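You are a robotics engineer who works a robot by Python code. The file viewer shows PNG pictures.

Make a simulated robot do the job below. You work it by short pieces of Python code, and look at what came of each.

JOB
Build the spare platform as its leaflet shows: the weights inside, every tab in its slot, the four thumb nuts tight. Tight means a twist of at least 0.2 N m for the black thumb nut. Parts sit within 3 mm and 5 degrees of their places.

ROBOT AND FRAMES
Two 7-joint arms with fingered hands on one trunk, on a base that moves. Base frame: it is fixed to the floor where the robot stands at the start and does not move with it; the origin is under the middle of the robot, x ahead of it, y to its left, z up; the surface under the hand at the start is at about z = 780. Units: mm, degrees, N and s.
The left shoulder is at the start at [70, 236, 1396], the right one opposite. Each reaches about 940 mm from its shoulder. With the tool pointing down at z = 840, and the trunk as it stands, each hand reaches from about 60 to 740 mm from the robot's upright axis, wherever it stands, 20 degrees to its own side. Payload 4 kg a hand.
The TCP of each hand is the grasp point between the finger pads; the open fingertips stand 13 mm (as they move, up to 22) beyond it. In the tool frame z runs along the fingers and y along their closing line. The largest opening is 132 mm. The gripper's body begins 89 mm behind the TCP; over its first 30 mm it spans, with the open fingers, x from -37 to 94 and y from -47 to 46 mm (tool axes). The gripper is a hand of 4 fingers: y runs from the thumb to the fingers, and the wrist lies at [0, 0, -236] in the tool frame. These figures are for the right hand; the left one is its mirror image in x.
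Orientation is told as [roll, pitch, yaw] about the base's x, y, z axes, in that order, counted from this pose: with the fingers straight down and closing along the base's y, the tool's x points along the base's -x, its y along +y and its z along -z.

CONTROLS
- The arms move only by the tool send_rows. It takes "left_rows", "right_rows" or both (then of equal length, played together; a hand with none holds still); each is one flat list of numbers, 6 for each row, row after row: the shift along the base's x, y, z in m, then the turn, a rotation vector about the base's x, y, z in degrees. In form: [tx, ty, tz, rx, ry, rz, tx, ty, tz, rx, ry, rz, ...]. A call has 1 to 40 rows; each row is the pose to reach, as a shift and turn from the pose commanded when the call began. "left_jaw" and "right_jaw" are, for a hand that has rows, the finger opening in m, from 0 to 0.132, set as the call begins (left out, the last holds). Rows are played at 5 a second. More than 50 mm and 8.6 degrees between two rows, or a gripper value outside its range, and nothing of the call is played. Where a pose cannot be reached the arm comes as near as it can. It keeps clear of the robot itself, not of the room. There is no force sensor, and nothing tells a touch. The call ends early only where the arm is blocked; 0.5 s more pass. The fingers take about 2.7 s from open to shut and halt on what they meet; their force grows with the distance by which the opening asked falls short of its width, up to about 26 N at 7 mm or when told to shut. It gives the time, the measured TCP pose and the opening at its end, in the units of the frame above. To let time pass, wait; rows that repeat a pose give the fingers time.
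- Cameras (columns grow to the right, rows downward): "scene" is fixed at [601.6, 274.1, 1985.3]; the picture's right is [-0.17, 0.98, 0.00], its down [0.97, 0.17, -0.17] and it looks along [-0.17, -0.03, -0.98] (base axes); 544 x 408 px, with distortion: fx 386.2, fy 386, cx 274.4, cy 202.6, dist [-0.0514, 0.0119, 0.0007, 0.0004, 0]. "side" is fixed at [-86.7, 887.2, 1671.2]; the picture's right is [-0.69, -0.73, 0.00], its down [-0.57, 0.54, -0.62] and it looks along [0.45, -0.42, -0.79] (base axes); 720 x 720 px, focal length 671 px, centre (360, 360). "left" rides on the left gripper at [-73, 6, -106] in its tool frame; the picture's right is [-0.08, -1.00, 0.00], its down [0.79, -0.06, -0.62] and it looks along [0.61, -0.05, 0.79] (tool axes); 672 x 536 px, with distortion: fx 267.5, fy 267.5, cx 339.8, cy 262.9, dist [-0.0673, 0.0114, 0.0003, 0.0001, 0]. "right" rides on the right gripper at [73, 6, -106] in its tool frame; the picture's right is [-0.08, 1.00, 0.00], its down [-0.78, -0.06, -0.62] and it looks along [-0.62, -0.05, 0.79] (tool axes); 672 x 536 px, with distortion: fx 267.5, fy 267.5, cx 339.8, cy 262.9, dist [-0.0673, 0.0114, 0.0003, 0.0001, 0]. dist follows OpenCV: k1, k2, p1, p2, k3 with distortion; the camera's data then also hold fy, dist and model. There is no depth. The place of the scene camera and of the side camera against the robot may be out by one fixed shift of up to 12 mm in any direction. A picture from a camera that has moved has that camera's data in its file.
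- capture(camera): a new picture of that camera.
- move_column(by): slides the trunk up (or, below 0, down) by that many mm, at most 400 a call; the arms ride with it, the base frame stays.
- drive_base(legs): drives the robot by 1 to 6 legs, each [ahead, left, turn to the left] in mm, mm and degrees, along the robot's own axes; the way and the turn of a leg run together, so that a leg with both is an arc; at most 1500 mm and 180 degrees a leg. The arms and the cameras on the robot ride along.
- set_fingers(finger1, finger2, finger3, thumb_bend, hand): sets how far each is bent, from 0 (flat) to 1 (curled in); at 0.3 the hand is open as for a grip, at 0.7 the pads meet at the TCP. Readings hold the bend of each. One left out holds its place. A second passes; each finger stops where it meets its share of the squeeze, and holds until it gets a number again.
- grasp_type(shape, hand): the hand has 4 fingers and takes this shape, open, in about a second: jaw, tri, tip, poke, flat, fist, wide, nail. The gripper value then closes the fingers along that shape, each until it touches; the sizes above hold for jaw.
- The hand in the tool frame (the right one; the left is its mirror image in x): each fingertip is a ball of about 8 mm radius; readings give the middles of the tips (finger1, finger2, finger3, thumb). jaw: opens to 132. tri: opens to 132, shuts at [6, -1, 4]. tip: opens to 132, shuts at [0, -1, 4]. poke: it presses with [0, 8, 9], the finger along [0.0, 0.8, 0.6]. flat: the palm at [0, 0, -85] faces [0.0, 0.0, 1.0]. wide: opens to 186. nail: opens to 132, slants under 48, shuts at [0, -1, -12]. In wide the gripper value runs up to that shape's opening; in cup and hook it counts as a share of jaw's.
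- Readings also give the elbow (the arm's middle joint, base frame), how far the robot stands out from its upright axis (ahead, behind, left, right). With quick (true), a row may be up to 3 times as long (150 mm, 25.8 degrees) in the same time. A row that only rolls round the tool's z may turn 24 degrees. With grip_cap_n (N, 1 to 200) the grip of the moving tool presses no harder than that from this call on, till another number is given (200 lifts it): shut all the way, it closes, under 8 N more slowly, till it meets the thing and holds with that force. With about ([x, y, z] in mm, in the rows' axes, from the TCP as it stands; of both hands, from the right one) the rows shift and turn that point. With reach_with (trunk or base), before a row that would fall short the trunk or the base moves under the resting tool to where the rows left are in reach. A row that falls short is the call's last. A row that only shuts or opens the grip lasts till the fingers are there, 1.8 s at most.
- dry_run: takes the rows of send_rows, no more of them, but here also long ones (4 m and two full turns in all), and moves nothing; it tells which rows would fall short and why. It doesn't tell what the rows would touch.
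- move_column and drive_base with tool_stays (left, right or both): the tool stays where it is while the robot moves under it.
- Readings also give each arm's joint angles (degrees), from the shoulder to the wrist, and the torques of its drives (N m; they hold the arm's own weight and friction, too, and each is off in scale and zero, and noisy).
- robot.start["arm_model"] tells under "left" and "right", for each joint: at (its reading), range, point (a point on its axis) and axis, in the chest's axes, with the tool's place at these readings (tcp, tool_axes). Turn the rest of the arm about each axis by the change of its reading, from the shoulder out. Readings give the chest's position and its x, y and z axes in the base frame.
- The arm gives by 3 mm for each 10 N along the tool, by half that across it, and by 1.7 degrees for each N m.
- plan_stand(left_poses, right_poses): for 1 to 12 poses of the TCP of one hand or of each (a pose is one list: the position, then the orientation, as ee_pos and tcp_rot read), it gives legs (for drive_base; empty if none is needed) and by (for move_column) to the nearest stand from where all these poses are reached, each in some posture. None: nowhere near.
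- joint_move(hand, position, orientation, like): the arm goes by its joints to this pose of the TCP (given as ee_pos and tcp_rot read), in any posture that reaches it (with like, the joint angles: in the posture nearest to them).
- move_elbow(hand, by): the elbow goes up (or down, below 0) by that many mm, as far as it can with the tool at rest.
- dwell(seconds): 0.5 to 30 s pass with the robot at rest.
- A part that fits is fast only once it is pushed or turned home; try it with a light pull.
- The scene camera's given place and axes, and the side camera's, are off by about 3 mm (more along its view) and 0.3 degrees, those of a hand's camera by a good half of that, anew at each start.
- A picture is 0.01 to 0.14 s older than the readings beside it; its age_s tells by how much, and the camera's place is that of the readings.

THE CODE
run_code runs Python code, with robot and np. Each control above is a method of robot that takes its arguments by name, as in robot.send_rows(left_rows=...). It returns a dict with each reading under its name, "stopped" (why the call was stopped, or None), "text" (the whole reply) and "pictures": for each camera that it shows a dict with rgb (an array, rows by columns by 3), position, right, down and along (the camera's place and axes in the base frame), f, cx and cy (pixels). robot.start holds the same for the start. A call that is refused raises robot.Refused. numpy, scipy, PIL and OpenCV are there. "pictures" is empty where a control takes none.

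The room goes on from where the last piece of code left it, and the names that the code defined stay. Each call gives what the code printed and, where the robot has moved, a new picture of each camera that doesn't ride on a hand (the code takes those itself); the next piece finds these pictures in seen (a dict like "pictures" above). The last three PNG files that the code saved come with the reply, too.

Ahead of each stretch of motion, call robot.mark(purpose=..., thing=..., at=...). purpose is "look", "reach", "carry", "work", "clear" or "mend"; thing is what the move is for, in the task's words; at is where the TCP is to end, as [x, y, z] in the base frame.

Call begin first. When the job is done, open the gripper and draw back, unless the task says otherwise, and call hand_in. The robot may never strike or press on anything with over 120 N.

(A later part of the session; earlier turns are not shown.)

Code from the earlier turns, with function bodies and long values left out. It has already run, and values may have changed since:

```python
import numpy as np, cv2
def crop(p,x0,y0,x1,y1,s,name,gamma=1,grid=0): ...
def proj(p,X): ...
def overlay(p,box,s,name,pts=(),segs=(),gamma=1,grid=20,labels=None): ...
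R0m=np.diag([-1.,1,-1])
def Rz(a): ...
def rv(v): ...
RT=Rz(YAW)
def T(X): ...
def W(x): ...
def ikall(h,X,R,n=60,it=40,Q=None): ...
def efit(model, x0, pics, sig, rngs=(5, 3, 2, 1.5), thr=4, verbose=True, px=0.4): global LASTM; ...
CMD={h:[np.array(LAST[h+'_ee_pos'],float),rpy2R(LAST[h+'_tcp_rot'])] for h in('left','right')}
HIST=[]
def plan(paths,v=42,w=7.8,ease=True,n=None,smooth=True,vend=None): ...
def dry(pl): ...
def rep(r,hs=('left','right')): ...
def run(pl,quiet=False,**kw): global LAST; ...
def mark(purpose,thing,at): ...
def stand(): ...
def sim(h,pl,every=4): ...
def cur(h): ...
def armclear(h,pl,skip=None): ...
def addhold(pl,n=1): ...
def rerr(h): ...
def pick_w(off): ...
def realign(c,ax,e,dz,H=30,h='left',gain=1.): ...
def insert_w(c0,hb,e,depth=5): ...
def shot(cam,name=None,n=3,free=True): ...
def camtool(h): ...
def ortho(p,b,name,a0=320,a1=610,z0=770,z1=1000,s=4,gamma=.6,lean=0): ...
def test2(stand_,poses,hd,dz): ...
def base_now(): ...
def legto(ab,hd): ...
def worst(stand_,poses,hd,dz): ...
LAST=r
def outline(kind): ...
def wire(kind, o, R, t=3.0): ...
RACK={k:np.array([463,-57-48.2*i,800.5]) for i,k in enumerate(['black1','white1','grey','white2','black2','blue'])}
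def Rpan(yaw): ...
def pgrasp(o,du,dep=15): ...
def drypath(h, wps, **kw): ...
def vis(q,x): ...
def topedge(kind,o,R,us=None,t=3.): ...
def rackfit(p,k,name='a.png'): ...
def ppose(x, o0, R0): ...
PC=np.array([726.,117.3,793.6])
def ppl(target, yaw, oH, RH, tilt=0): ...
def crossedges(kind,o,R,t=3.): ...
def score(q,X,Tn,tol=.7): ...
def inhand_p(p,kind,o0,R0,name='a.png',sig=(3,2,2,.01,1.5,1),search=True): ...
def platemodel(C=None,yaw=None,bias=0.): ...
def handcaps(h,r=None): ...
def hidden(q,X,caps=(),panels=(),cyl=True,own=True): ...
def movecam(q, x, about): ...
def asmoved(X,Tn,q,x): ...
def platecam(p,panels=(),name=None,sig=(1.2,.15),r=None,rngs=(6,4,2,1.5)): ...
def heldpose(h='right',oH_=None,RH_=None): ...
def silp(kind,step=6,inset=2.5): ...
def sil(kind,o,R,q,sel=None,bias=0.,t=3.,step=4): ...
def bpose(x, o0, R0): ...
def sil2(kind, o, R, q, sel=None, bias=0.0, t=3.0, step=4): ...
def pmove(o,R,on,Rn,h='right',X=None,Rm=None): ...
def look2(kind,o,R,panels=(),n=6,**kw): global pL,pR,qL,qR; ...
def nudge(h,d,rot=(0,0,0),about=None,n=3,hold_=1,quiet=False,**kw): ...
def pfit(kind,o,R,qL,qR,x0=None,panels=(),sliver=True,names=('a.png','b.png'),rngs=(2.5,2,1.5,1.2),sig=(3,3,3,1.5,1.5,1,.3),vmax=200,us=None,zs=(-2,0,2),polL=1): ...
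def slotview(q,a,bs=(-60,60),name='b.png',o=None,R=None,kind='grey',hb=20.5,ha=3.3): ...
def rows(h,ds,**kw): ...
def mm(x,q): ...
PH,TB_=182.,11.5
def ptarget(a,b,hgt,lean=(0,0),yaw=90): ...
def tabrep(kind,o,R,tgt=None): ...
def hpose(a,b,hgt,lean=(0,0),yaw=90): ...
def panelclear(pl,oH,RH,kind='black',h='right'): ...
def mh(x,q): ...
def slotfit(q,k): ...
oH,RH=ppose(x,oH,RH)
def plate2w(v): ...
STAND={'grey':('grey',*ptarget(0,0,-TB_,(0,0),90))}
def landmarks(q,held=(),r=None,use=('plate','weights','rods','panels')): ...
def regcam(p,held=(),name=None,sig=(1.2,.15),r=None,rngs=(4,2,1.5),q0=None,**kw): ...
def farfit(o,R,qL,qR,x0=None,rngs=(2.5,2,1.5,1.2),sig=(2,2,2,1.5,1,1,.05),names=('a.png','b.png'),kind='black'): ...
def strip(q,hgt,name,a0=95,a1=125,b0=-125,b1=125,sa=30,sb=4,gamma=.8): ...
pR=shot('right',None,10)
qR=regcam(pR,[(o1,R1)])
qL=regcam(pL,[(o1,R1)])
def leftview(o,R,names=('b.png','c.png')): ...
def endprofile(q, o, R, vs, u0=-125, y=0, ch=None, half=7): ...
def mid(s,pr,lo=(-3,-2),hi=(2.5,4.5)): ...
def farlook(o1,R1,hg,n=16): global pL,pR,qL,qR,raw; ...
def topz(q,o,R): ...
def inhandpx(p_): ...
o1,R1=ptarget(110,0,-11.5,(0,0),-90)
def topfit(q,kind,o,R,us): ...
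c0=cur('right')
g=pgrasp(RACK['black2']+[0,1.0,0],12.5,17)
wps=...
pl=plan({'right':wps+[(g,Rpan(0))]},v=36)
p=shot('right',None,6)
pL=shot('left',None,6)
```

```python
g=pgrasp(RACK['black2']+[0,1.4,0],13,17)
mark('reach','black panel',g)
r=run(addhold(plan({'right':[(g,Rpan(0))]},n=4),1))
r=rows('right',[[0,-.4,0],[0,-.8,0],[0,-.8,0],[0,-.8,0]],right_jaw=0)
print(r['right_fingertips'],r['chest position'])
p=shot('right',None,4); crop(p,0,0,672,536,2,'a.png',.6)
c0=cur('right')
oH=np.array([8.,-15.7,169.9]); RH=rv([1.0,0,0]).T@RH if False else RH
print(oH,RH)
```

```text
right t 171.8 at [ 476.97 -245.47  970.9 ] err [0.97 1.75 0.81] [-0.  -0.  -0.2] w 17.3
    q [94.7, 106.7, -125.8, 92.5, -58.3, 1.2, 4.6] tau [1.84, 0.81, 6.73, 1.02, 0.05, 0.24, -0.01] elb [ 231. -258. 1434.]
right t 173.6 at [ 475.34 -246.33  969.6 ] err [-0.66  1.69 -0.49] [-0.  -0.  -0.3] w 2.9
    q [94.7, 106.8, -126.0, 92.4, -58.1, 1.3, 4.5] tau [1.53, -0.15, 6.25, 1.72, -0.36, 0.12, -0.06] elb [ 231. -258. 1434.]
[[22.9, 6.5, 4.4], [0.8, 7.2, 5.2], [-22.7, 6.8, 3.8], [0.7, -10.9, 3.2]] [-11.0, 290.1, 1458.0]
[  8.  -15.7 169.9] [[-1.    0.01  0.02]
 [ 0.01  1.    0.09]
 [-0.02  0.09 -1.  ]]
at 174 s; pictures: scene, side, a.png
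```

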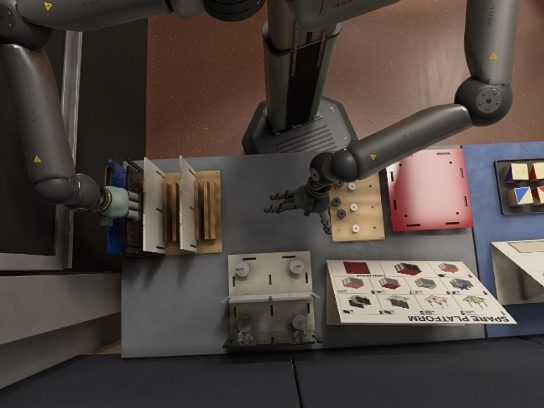

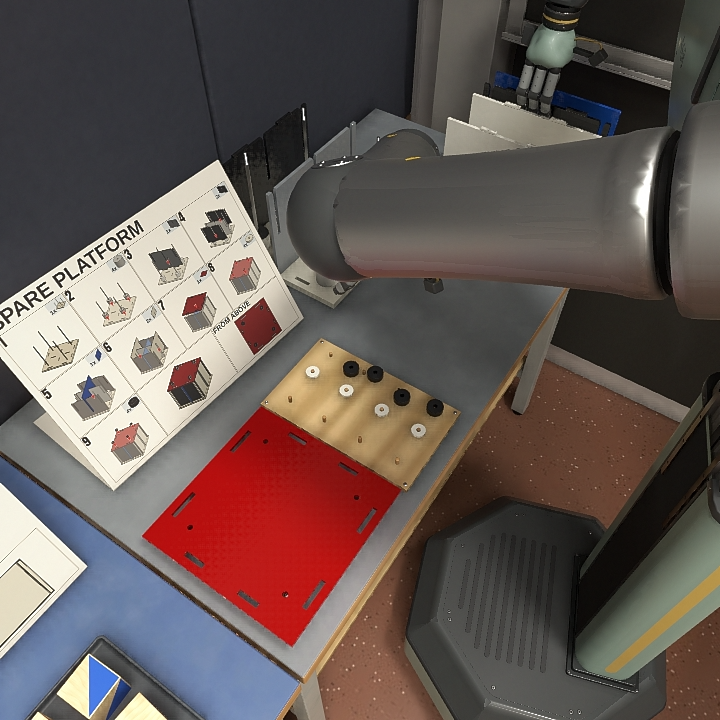

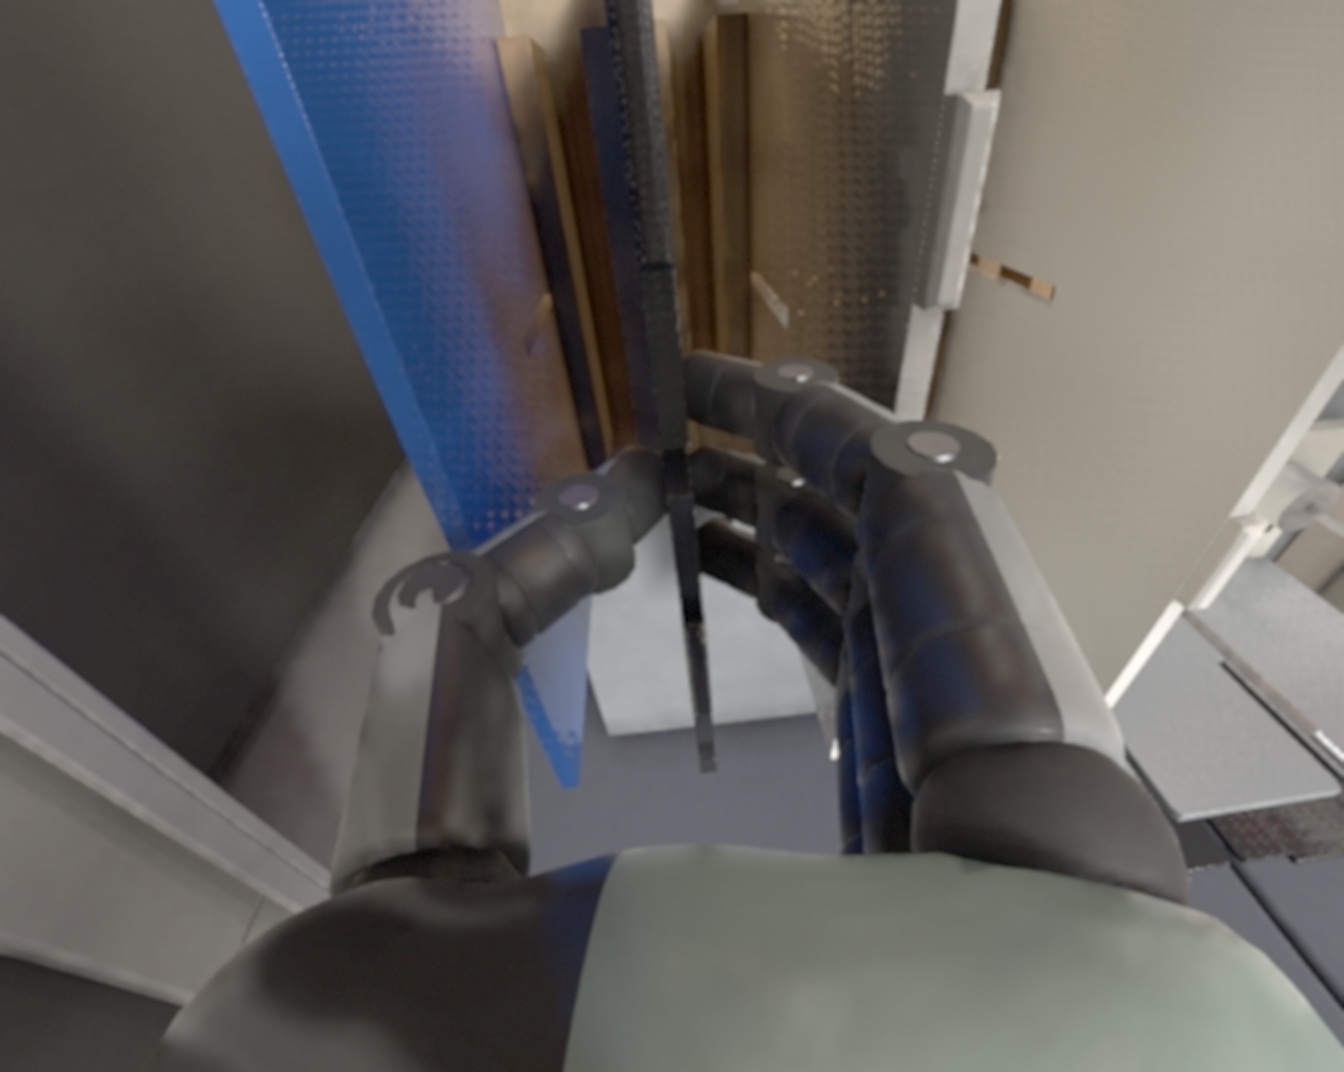

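```python
oH=np.array([8.,-16.5,171.]); RH=rv([-5.3,0,0])@rv([0,1.0,0]).T@R0m*1.0
def inhand0(lean=5.3,tilt=1.0,top=(11.5,-.7,-10.5)):
    R=np.diag([-1.,1,-1])@rv([-lean,-tilt,0]); return np.array(top)-182*R[:,2],R
oH,RH=inhand0(); print(oH,RH)
xt,Rt_=hpose(-112,0,40,(-1,0),90); xu,Ru=hpose(-112,0,215,(-1,0),90); print(xt,xu)
wps=[(c0+[0,0,25],None),(c0+[0,0,56],None),((565,-248,1085),None),((655,-228,1180),Rpan(4)),((672,-105,1203),Rpan(45)),((635,55,1203),Rz(-8)@Ru),(xu+[0,0,-15],Ru),((xu+xt)/2,Ru),(xt,Rt_)]
print(drypath('right',wps,v=30,w=6.5)); pl=plan({'right':wps},v=30,w=6.5); print(len(pl['right'][0])); sim('right',pl,2); armclear('right',pl); panelclear(pl,oH,RH)
def boxclear(pl,oH,RH,others,h='right'):
    out=[]; U,V=np.meshgrid(np.linspace(-125,125,26),np.linspace(-11.5,187,12)); P=np.c_[U.ravel(),0*U.ravel(),V.ravel()]
    for x,Rr in zip(*pl[h]):
        X=x+Rr@oH+P@(Rr@RH).T; best=1e9
        for o,R in others:
            c=(X-o)@R; best=min(best,np.linalg.norm(np.maximum(np.maximum(c-[125,3,187.5],[-125,-3,-11.5]-c),0),axis=1).min()-3)
        out.append(round(best))
    print('panel gaps',out)
boxclear(pl,oH,RH,[(W(RACK[k]),RT) for k in('white1','white2','blue')]+[(o,R) for k,o,R in STAND.values()])
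```

```text
[  8.33 -17.51 170.69] [[-1.   -0.    0.02]
 [ 0.    1.    0.09]
 [-0.02  0.09 -1.  ]]
[ 609.14  128.72 1016.45] [ 609.14  128.72 1191.45]
every row is in reach
33
0 [ 476. -248.  981.] [  95.  107. -124.   92.  -61.    1.    4.] 0.0 elb [ 230. -259. 1433.]
2 [ 477. -248. 1033.] [  95.  110. -113.   96.  -72.    0.    4.] 0.0 elb [ 210. -261. 1436.]
4 [ 526. -249. 1064.] [  96.  104. -109.   89.  -77.    3.    4.] 0.0 elb [ 251. -257. 1441.]
6 [ 575. -247. 1094.] [  97.   96. -106.   80.  -82.    4.    3.] 0.0 elb [ 296. -246. 1448.]
8 [ 617. -244. 1135.] [ 100.   89. -102.   71.  -84.    5.   -1.] 47.6 elb [ 337. -230. 1457.]
10 [ 654. -231. 1178.] [ 112.   81. -110.   62.  -84.    6.   -5.] 101.8 elb [ 376. -208. 1479.]
12 [ 660. -199. 1191.] [ 126.   78. -128.   67.  -84.   11.  -10.] 77.9 elb [ 383. -201. 1500.]
14 [ 666. -161. 1199.] [ 135.   73. -142.   74.  -84.   18.  -15.] 27.2 elb [ 391. -191. 1525.]
16 [ 671. -118. 1203.] [ 135.   69. -144.   79.  -84.   20.  -19.] 0.0 elb [ 403. -178. 1540.]
18 [ 670.  -72. 1203.] [ 134.   66. -143.   84.  -82.   21.  -23.] 0.0 elb [ 415. -163. 1551.]
20 [ 657.  -18. 1203.] [ 133.   62. -141.   92.  -80.   21.  -25.] 0.0 elb [ 425. -150. 1560.]
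22 [ 640.   38. 1203.] [ 131.   58. -138.  100.  -78.   21.  -26.] 0.0 elb [ 438. -131. 1572.]
24 [ 622.   93. 1197.] [ 128.   54. -135.  105.  -75.   21.  -22.] 0.0 elb [ 454. -106. 1579.]
26 [ 609.  129. 1163.] [ 123.   50. -134.  108.  -70.   18.  -19.] 0.0 elb [ 472.  -84. 1571.]
28 [ 609.  129. 1104.] [ 116.   49. -136.  106.  -64.   13.  -19.] 0.0 elb [ 486.  -76. 1544.]
30 [ 609.  129. 1046.] [ 108.   47. -137.  102.  -58.    9.  -20.] 0.0 elb [ 500.  -63. 1515.]
32 [ 609.  129. 1016.] [ 104.   46. -137.  100.  -55.    8.  -21.] 0.0 elb [ 506.  -55. 1499.]
{'FR': (203, 'hand'), 'FL': (194, 'hand'), 'NR': (102, 'cam'), 'NL': (107, 'hand')} elbow [ 506.  -55. 1499.] q [ 104.   46. -137.  100.  -55.    8.  -21.]
rod gap, max a, max b, min b, min z [(287, 593, -249, -254, 796), (287, 593, -249, -254, 819), (287, 594, -249, -254, 848), (285, 616, -250, -255, 867), (284, 642, -250, -255, 879), (284, 669, -250, -255, 891), (282, 692, -248, -254, 909), (280, 713, -245, -254, 929), (279, 734, -241, -254, 950), (276, 753, -236, -252, 971), (263, 771, -225, -245, 993), (236, 774, -198, -243, 1000), (208, 774, -170, -241, 1006), (178, 774, -140, -237, 1010), (148, 771, -108, -230, 1014), (119, 768, -76, -221, 1016), (93, 763, -45, -210, 1018), (73, 756, -14, -198, 1018), (64, 744, 19, -183, 1018), (62, 728, 52, -165, 1019), (38, 709, 86, -143, 1019), (22, 688, 118, -120, 1020), (18, 668, 149, -96, 1020), (20, 650, 179, -70, 1019), (14, 636, 207, -43, 1014), (20, 622, 233, -17, 1004), (26, 614, 242, -8, 980), (26, 614, 242, -8, 951), (26, 614, 242, -8, 921), (26, 614, 242, -8, 892), (26, 614, 242, -8, 863), (26, 614, 242, -8, 843), (26, 614, 242, -8, 834)]
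panel gaps [38, 38, 38, 37, 37, 37, 38, 38, 38, 40, 34, 29, 25, 24, 24, 26, 27, 27, 32, 37, 39, 39, 41, 52, 68, 87, 95, 95, 95, 95, 95, 94, 94]
at 174 s; pictures: scene, side
```

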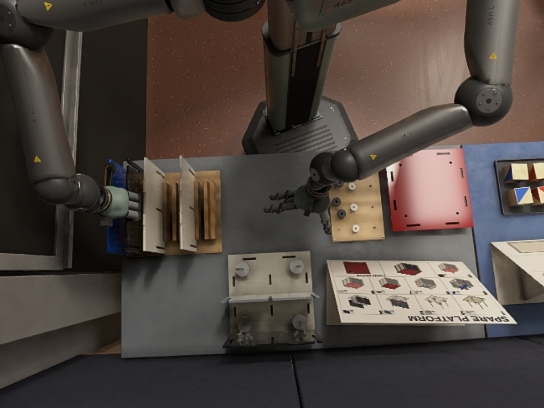

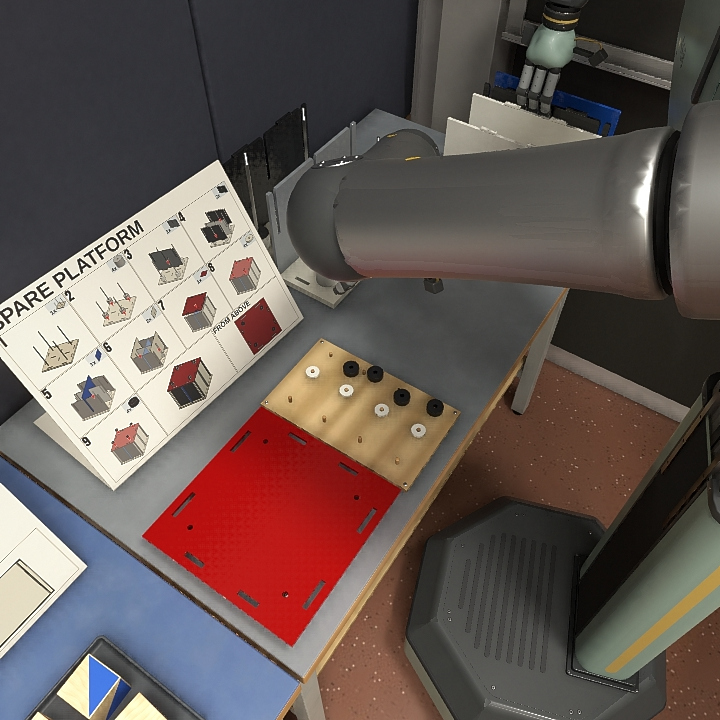

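```python
mark('carry','black panel',hpose(-110,0,-11.5,(0,0),90)[0])
r=rows('right',[[0,0,3],[0,0,9],[0,0,18],[0,0,30],[0,0,43],[0,0,56]])
p=shot('right',None,4); inhandpx(p)
wps=[((515,-248,1058),None),((570,-248,1090),None),((655,-228,1182),Rpan(4)),((670,-105,1207),Rpan(45)),((627,55,1208),Rz(-7)@Ru),(xu+[0,0,-12],Ru),((xu+xt)/2,Ru),(xt,Rt_)]
pl=addhold(plan({'right':wps},v=28,w=6),1); print(len(pl['right'][0]),dry(pl)[:200]); panelclear(pl,oH,RH)
if dry(pl).startswith('every') and r['right_gripper_width']>0.5:
    r=run(pl)
    pL=shot('left',None,8); pR=shot('right',None,6); inhandpx(pR); crop(pL,0,0,672,536,2,'a.png',.6); crop(pR,0,0,672,536,2,'b.png',.6)
```

```text
right t 175.3 at [ 476.59 -247.13 1026.7 ] err [0.59 0.89 0.61] [-0.  -0.1 -0.2] w 2.9
    q [95.8, 111.6, -114.8, 96.6, -70.4, -0.4, 3.9] tau [1.46, -1.34, 7.63, 1.74, -0.04, 0.21, -0.02] elb [ 204. -258. 1436.]
R_98 [ 476.  -246.8 1026.7] top right [327.31, 334.94, 337.6] top left [304.86, 315.98, 321.79, 347.38] sliver [312.33, 317.73]
34 every row is in reach
right fingertips at the last pose, as now bent (base frame): [[563.0, 238.0, 1012.0], [558.0, 260.0, 1012.0], [553.0, 282.0, 1013.0], [575.0, 264.0, 1013.0]]
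rod gap, max a, max b, min b, min z [(286, 601, -249, -254, 848), (284, 617, -249, -254, 862), (283, 640, -249, -254, 878), (284, 664, -250, -254, 891), (283, 687, -249, -254, 905), (281, 708, -246, -254, 923), (280, 728, -243, -254, 943), (278, 746, -239, -253, 963), (271, 763, -232, -250, 984), (250, 773, -213, -243, 999), (225, 774, -187, -243, 1005), (197, 774, -159, -240, 1010), (170, 773, -131, -235, 1015), (142, 770, -101, -228, 1018), (116, 766, -71, -219, 1020), (92, 760, -42, -209, 1022), (75, 753, -13, -198, 1022), (69, 741, 17, -185, 1023), (63, 725, 47, -169, 1023), (41, 706, 78, -150, 1024), (26, 686, 108, -129, 1024), (23, 666, 137, -106, 1025), (26, 647, 166, -82, 1025), (22, 636, 193, -56, 1022), (21, 626, 219, -30, 1014), (25, 615, 242, -8, 999), (26, 614, 242, -8, 972), (26, 614, 242, -8, 944), (26, 614, 242, -8, 917), (26, 614, 242, -8, 889), (26, 614, 242, -8, 861), (26, 614, 242, -8, 843), (26, 614, 242, -8, 834), (26, 614, 242, -8, 834)]
right t 184.2 at [ 608.2   131.73 1015.8 ] err [-0.94  3.01 -0.65] [ 0.1  -0.1   0.22] w 2.1
    q [-66.3, 142.3, 25.2, 103.6, -40.0, 11.8, -12.8] tau [19.71, 4.65, 5.75, -0.35, -0.25, 0.16, -0.01] elb [ 513.  -13. 1546.]
R_100 [ 608.9  131.8 1015.7] top right [324.72, 333.37, 336.31] top left [302.4, 313.99, 320.35, 344.69] sliver [314.75, 320.08]
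at 184 s; pictures: scene, side, a.png, b.png
```

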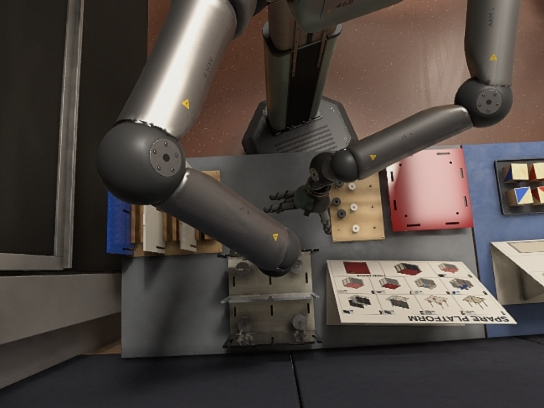

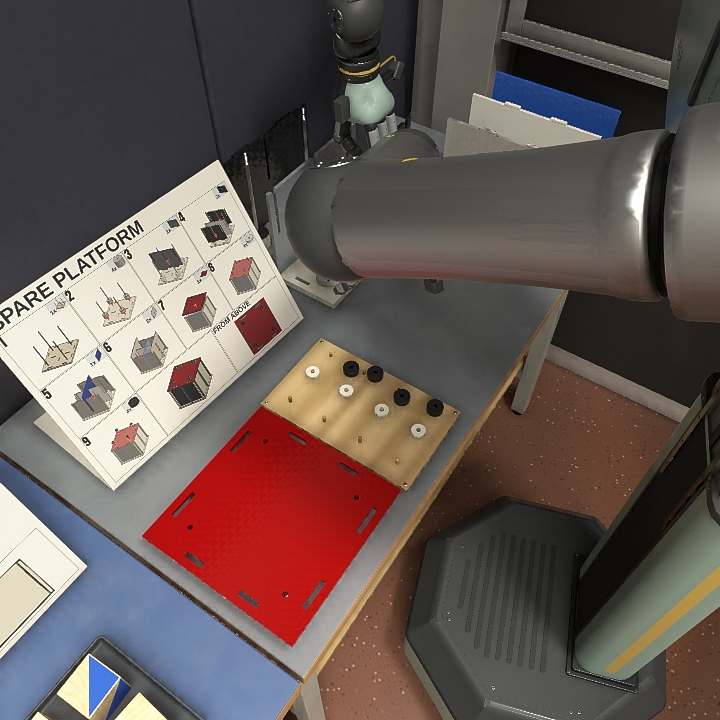

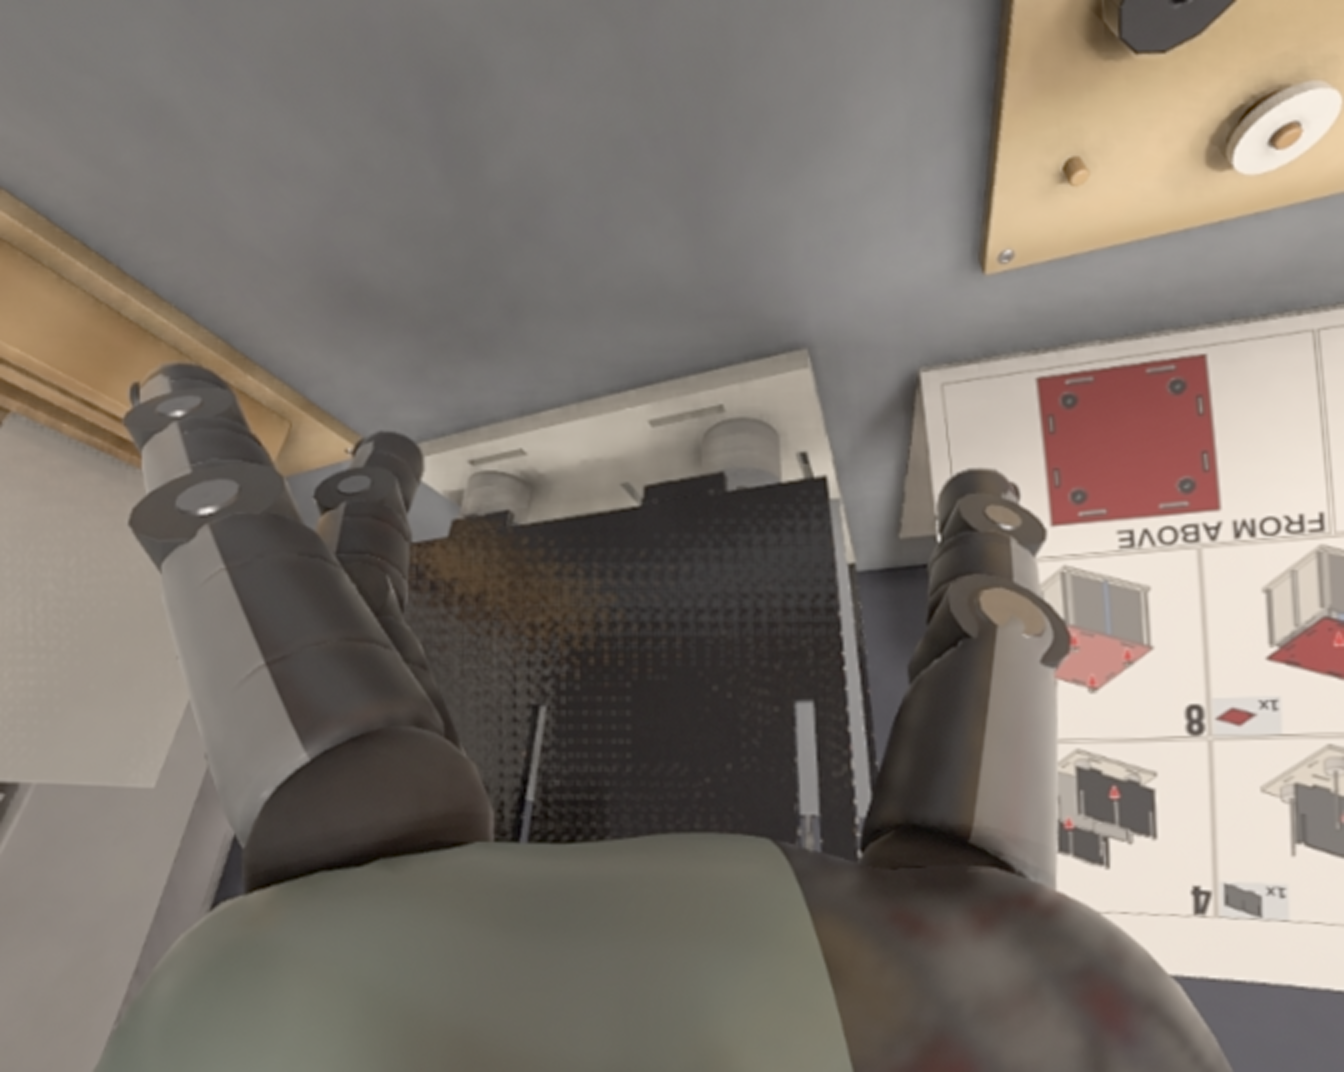

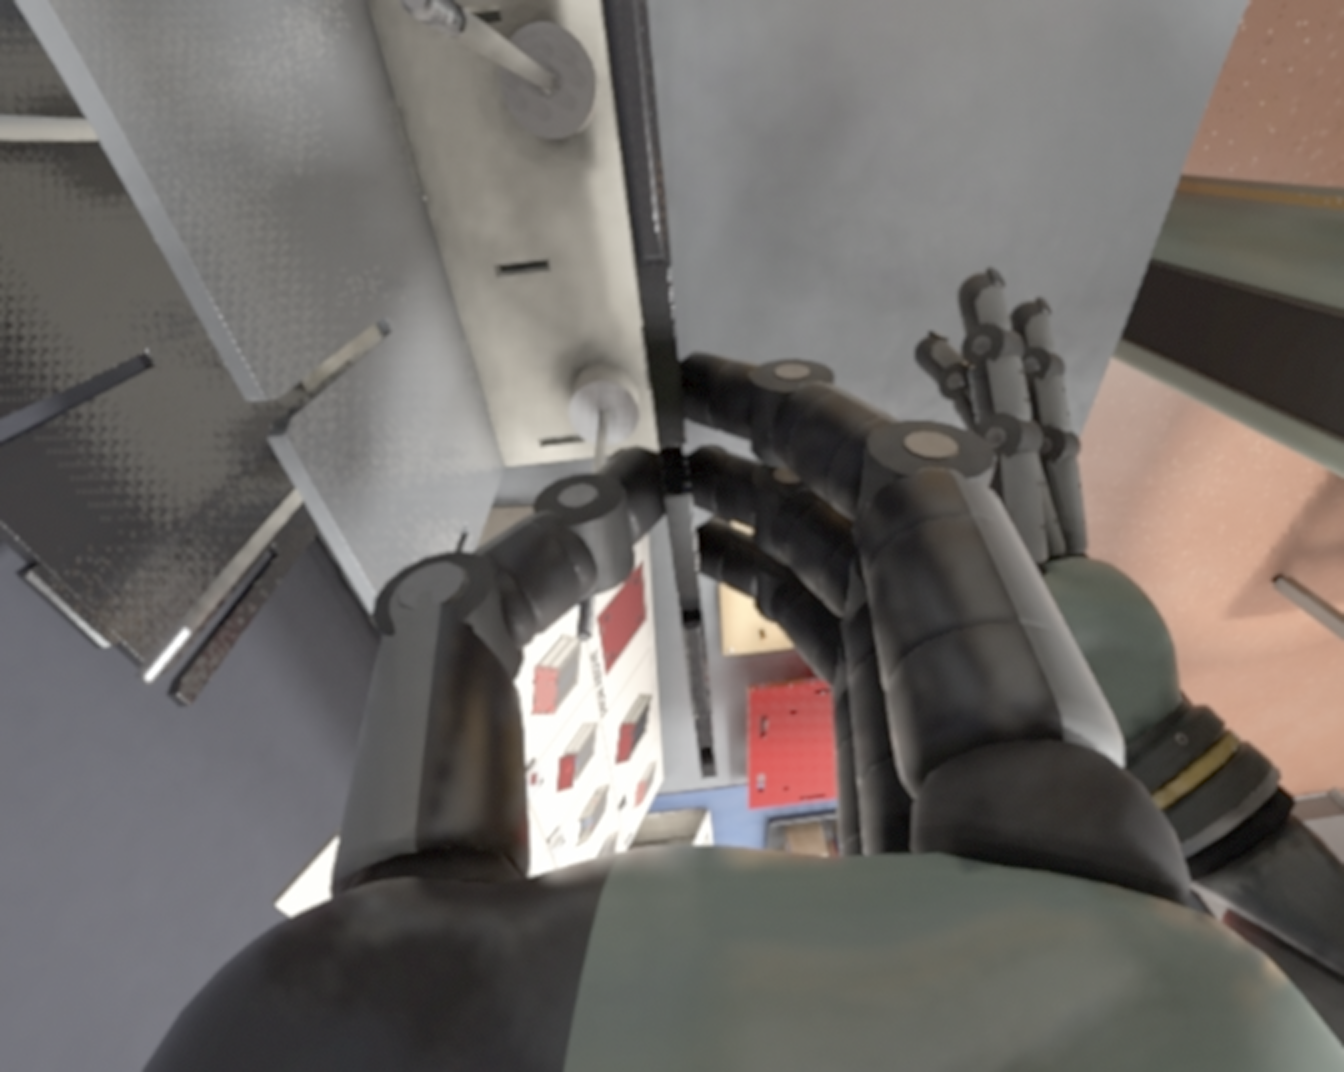

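```python
c0=cur('right')
for d in([2,-3,-54],[6,-6,-54],[-4,3,-54],[0,0,45]):
    print(d,drypath('right',[(c0+d,None)],n=6))
pl=plan({'right':[(c0+[2,-3,-54],None)]},n=6); sim('right',pl,1)
o,R=heldpose()
qR=regcam(pR,[(o,R)]); qL=regcam(pL,[(o,R)],'c.png')
print(LAST['text'][:1500])
```

```text
[2, -3, -54] right hand would fall short: row 3, 4, 5, 6 (row 3: joint 1, 2 at its end (1 is at the shoulder); short by 14.0 mm and 0.0 degrees; another posture of the arm reaches the last pose; with reach_with the robot looks for a place from  first at [610. 127. 988.]
[6, -6, -54] right hand would fall short: row 3, 4, 5, 6 (row 3: joint 1, 2 at its end (1 is at the shoulder); short by 14.0 mm and 0.0 degrees; another posture of the arm reaches the last pose; with reach_with the robot looks for a place from  first at [612. 126. 988.]
[-4, 3, -54] right hand would fall short: row 3, 4, 5, 6 (row 3: joint 1, 2 at its end (1 is at the shoulder); short by 15.0 mm and 0.0 degrees; another posture of the arm reaches the last pose; with reach_with the robot looks for a place from  first at [607. 130. 988.]
[0, 0, 45] every row is in reach
0 [ 609.  128. 1011.] [-66. 144.  24. 102. -38.  13. -13.] 16.2 elb [ 512.  -11. 1547.]
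1 [ 610.  128. 1001.] [-66. 145.  22. 101. -36.  13. -12.] 28.3 elb [ 514.   -2. 1549.]
2 [610. 127. 988.] [-66. 147.  19. 100. -32.  13. -11.] 45.4 elb [ 516.    6. 1550.]
3 [611. 126. 975.] [-66. 147.  18.  99. -30.  13. -10.] 70.3 elb [ 516.    5. 1550.]
4 [611. 126. 967.] [-66. 147.  18.  98. -29.  13. -10.] 88.1 elb [ 515.    5. 1549.]
5 [611. 126. 962.] [-66. 147.  18.  97. -28.  13. -10.] 97.1 elb [ 515.    5. 1549.]
fit [ 0.2  -0.84  0.07  0.08  0.12 -0.14  0.49 -0.18  0.16] +- [0.42 0.42 0.44 0.08 0.08 0.05 0.1  0.1  0.07] n [123] med px 0.13
fit [-0.5  -0.52  0.16 -0.09 -0.04  0.07  0.2   0.    0.  ] +- [0.57 0.59 0.62 0.09 0.12 0.09 0.08 0.2  0.2 ] n [56] med px 0.08
time: 184.2
left_ee_pos: [458.4, 326.6, 903.0]
left_tcp_rot: [0.3, 24.9, 167.7]
left_gripper_width: 132.1
left_shape: tip
left_bend: [0.01, 0.3, 0.01, 0.25]
left_fingertips: [[-23.2, 102.9, -11.5], [0.6, 73.2, 4.1], [22.8, 102.6, -13.3], [-0.3, -76.0, 4.3]]
left_joint angles: [65.6, -11.4, -114.5, 76.1, -43.6, -34.8, 34.3]
left_joint torques: [15.64, -5.08, 7.89, 2.56, 0.64, -0.18, -0.03]
left_elbow: [224.4, 603.4, 1307.2]
right_ee_pos: [563.9, 263.2, 1015.8]
right_tcp_rot: [4.2, 0.9, 103.0]
right_gripper_width: 2.1
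right_shape: jaw
right_bend: [0.71, 0.71, 0.71, 0.68]
right_fingertips: [[22.6, 6.4, 4.9], [0.1, 5.9, 4.5], [-23.4, 7.2, 4.8], [0.7, -10.9, 3.2]]
right_joint angles: [-66.3, 142.3, 25.2, 103.6, -40.0, 11.8, -12.8]
right_joint torques: [19.71, 4.65, 5.75, -0.35, -0.25, 0.16, -0.01]
right_elbow: [503.0, 100.5, 1545.6]
right joints allow a turn about the tool's z of: [180.0, -160.0]
trunk travel left (down, up): [-937.0, 3.0]
robot x, y, heading: [-15.3, 294.8, 31.5]
stands out: [552.0, 288.0, 300.0, 524.0]
chest position: [-9.6, 291.0, 1455.8]
chest axes: [[0.8507, 0.5256, -0.0037], [-0.5256, 0.8507, 0.0021], [0.0042, 0.0001, 1.0]]
at 184 s; pictures: scene, side, c.png
```

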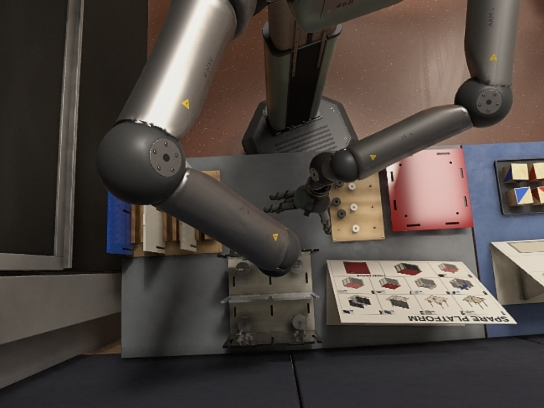

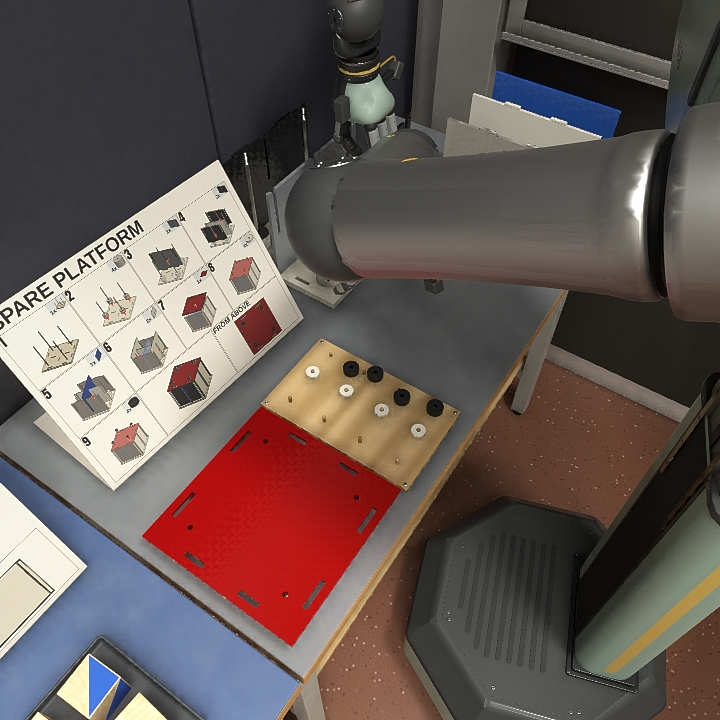

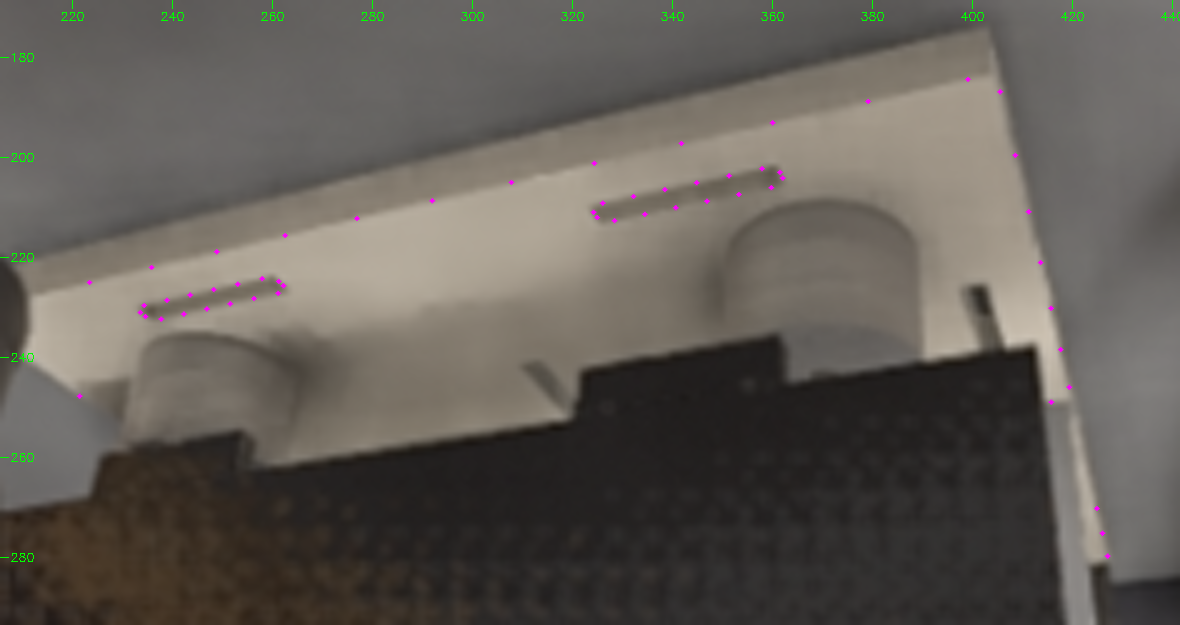

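```python
pl=plan({'left':[(cur('left')+[0,0,85],None)]},n=4); sim('left',pl,1)
pl=plan({'right':[(cur('right')+[0,0,85],None)]},n=4); sim('right',pl,1)
print(dry(plan({'left':[(cur('left')+[0,0,85],None)],'right':[(cur('right')+[0,0,85],None)]},n=4))[:200])
mark('carry','black panel',hpose(-110,0,-11.5,(0,0),90)[0])
r=robot.move_column(by=-85,tool_stays='both'); LAST=r; rep(r); print(r['text'][:300], r['chest position'])
```

```text
0 [520. 215. 918.] [  67.  -11. -113.   77.  -46.  -34.   35.] 0.0 elb [ 357.  538. 1314.]
1 [520. 215. 949.] [  69.  -11. -109.   81.  -51.  -35.   39.] 0.0 elb [ 363.  545. 1328.]
2 [520. 215. 975.] [  71.  -10. -107.   84.  -55.  -35.   42.] 0.0 elb [ 367.  549. 1341.]
3 [520. 215. 988.] [  72.  -10. -105.   85.  -57.  -35.   43.] 0.0 elb [ 369.  550. 1347.]
0 [ 609.  129. 1032.] [-64. 142.  25. 103. -41.  14. -13.] 0.0 elb [ 508.  -19. 1553.]
1 [ 609.  129. 1062.] [-60. 142.  25. 105. -44.  16. -13.] 0.0 elb [ 498.  -26. 1573.]
2 [ 609.  129. 1088.] [-56. 141.  25. 107. -46.  18. -13.] 0.0 elb [ 489.  -32. 1589.]
3 [ 609.  129. 1101.] [-54. 141.  25. 108. -47.  19. -13.] 0.0 elb [ 485.  -35. 1597.]
every row is in reach
left fingertips at the last pose, as now bent (base frame): [[409.0, 232.0, 990.0], [443.0, 254.0, 984.0], [450.0, 223.0, 1010.0], [475.0, 401.0, 984.0]]
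right fingertips at the 
left t 186.2 at [519.58 216.98 903.3 ] err [-0.07  1.96  0.1 ] [ 0.08  0.18 -0.  ] w 132.1
    q [71.8, -9.3, -105.4, 86.3, -57.4, -35.7, 43.2] tau [15.53, -3.93, 8.29, 2.1, 0.7, -0.3, -0.08] elb [ 369.  558. 1259.]
right t 186.2 at [ 609.18  132.43 1016.9 ] err [0.04 3.71 0.45] [ 0.1  -0.1   0.22] w 2.1
    q [-53.3, 140.4, 24.8, 109.5, -46.5, 17.9, -12.2] tau [18.31, 7.22, 6.32, -1.7, -0.25, 0.25, 0.02] elb [ 485.  -36. 1517.]
time: 186.2
left_ee_pos: [458.6, 326.7, 903.3]
left_tcp_rot: [0.3, 24.9, 167.7]
left_gripper_width: 132.1
left_shape: tip
left_bend: [0.01, 0.3, 0.01, 0.25]
left_fingertips: [[-23.2, 102.9, -11.5], [0.6, 73.2, 4.1], [22.8, 102.6, -13.3], [-0.3, -76.0, 4.3]]
left_joint angles: [71.8, -9.3, -105.4, 86 [-11.6, 292.7, 1374.9]
at 186 s; pictures: scene, side
```

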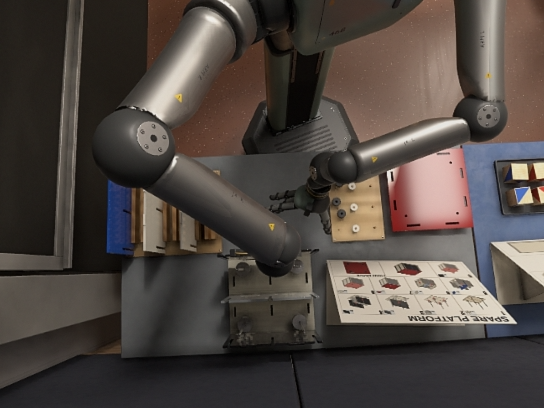

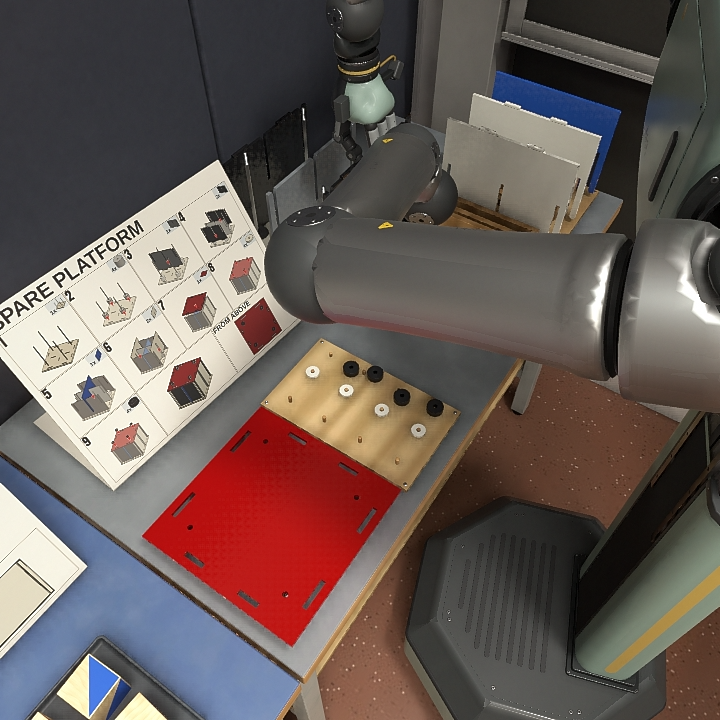

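```python
print(drypath('right',[(cur('right')+[3,-4,-56],None)],n=6))
def look3(kind,o,R,n=8,**kw):
    global pL,pR,qL,qR
    pL=shot('left',None,n); pR=shot('right',None,6)
    qL=regcam(pL,[(o,R)]); qR=regcam(pR,[(o,R)])
    o2,R2=pfit(kind,o,R,qL,qR,**kw); tabrep(kind,o2,R2,None); inhandpx(pR); return o2,R2
oH,RH=inhand0(4.2,1.0,(11.5,-2,-10.5)); o,R=heldpose(); o=o+W([0,3.5,0]); tabrep('black',o,R)
o2,R2=look3('black',o,R,sliver=False,polL=-1,rngs=(7,4,2,1.5,1.2),names=('a.png',))
```

```text
every row is in reach
 tab -60 [-114.43  -56.5    39.87]
 tab 60 [-114.41   63.5    39.87]
 up lean (a,b) deg [0.1 0. ] yaw 89.99
fit [-0.38 -0.46  0.19 -0.12 -0.02  0.05  0.2   0.    0.  ] +- [0.61 0.55 0.63 0.09 0.13 0.08 0.08 0.2  0.2 ] n [52] med px 0.1
fit [-0.81 -1.32 -0.65  0.05  0.18 -0.21  0.5  -0.15  0.15] +- [0.46 0.45 0.45 0.08 0.09 0.06 0.1  0.11 0.07] n [118] med px 0.14
fit [-1.32 -4.41  0.79 -1.83 -0.17  0.58  0.15] +- [0.15 0.36 0.21 0.11 0.07 0.05 0.06] n [46, 52, 39] med px 0.2
 tab -60 [-109.05  -57.78   40.49]
 tab 60 [-110.24   62.21   40.84]
 up lean (a,b) deg [-1.73 -0.18] yaw 90.57
R_102 [ 610.   132.5 1017.4] top right [325.1, 333.66, 336.67] top left [302.79, 314.34, 320.62, 344.74] sliver [315.68, 321.18]
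at 186 s; pictures: scene, side, a.png
```

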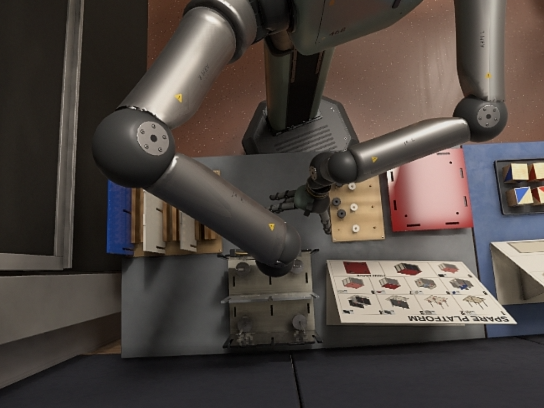

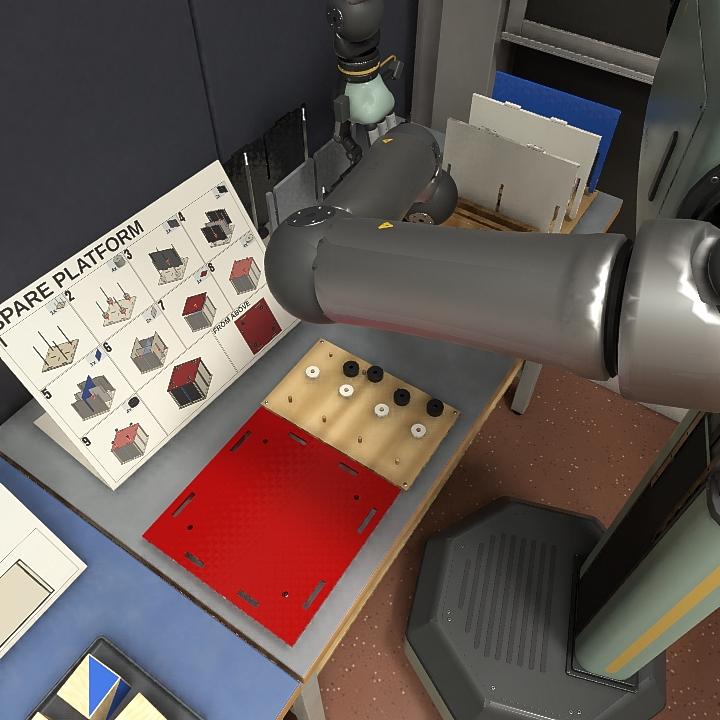

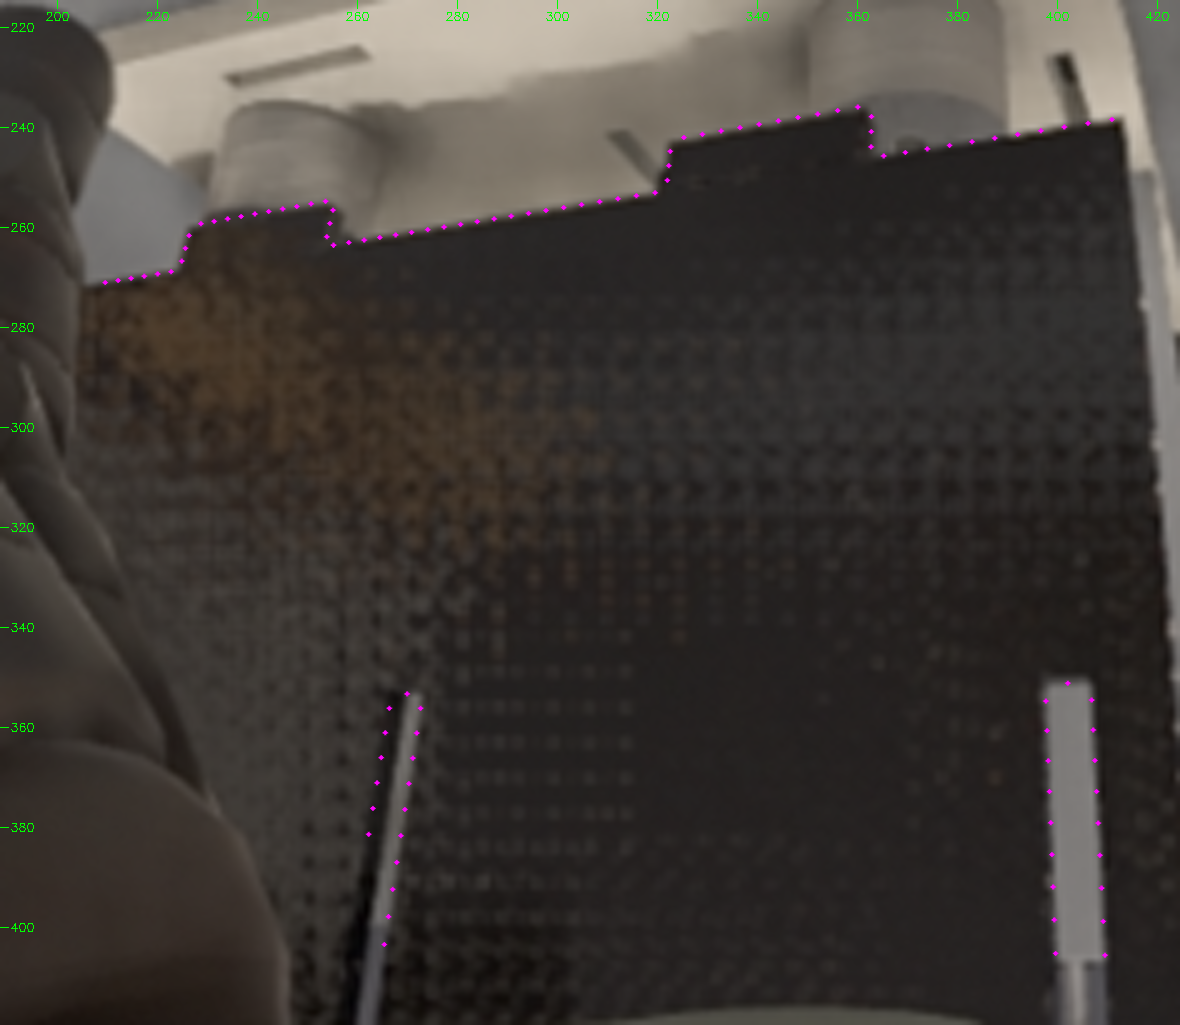

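```python
def bfit(kind,o,R,qL,qR,rngs=(2,1.5,1.2),sig=(3,3,3,1.5,1.5,1,.3),name='a.png',pol0=-1,us=None,panels=()):
    caps=handcaps('left')+handcaps('right'); P,D,N=silp(kind,4); zt=PC[2]
    X,Tn=sil(kind,o,R,qL); sel=~hidden(qL,X,caps,panels)&(X[:,2]>zt+2.5)&(proj(qL,X)[:,1]<400)
    X,Tn=X[sel],Tn[sel]; uv=proj(qL,X); t=proj(qL,X+.05*Tn)-uv; nn=np.c_[-t[:,1],t[:,0]]
    inw=proj(qL,X-.05*np.c_[N[sel,0],0*N[sel,0],N[sel,1]]@R.T)-uv; pol=np.sign((nn*inw).sum(1))*pol0
    us=np.r_[np.linspace(-68,-22,12),np.linspace(30,100,12)] if us is None else us
    def m(x,q):
        o_,R_=bpose(x,o,R)
        if q is qL: return (*sil(kind,o_,R_,q,sel,x[6]),pol)
        return topedge(kind,o_,R_,us,t=2.9)
    x=efit(m,np.zeros(7),[qL,qR],sig,rngs=rngs,thr=2); o2,R2=bpose(x,o,R)
    if name:
        uv=proj(qL,m(x,qL)[0]); lo=np.clip(uv.min(0)-20,0,None).astype(int); hi=np.minimum(uv.max(0)+15,[672,536]).astype(int)
        overlay(qL,(*lo,*hi),int(min(8,1400/(hi-lo).max())),name,pts=uv,gamma=.7)
    tabrep(kind,o2,R2); return o2,R2
o3,R3=bfit('black',o2,R2,qL,qR)
raw=strip(qR,46,'b.png',a0=-125,a1=-95,gamma=1.5)
```

```text
fit [-0.42  0.34 -0.3   0.09 -0.02  0.1  -0.39] +- [0.11 0.33 0.22 0.1  0.05 0.04 0.05] n [127, 38] med px 0.19
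 tab -60 [-109.29  -58.2    40.17]
 tab 60 [-110.69   61.8    40.55]
 up lean (a,b) deg [-1.64 -0.2 ] yaw 90.67
at 186 s; pictures: a.png, b.png
```

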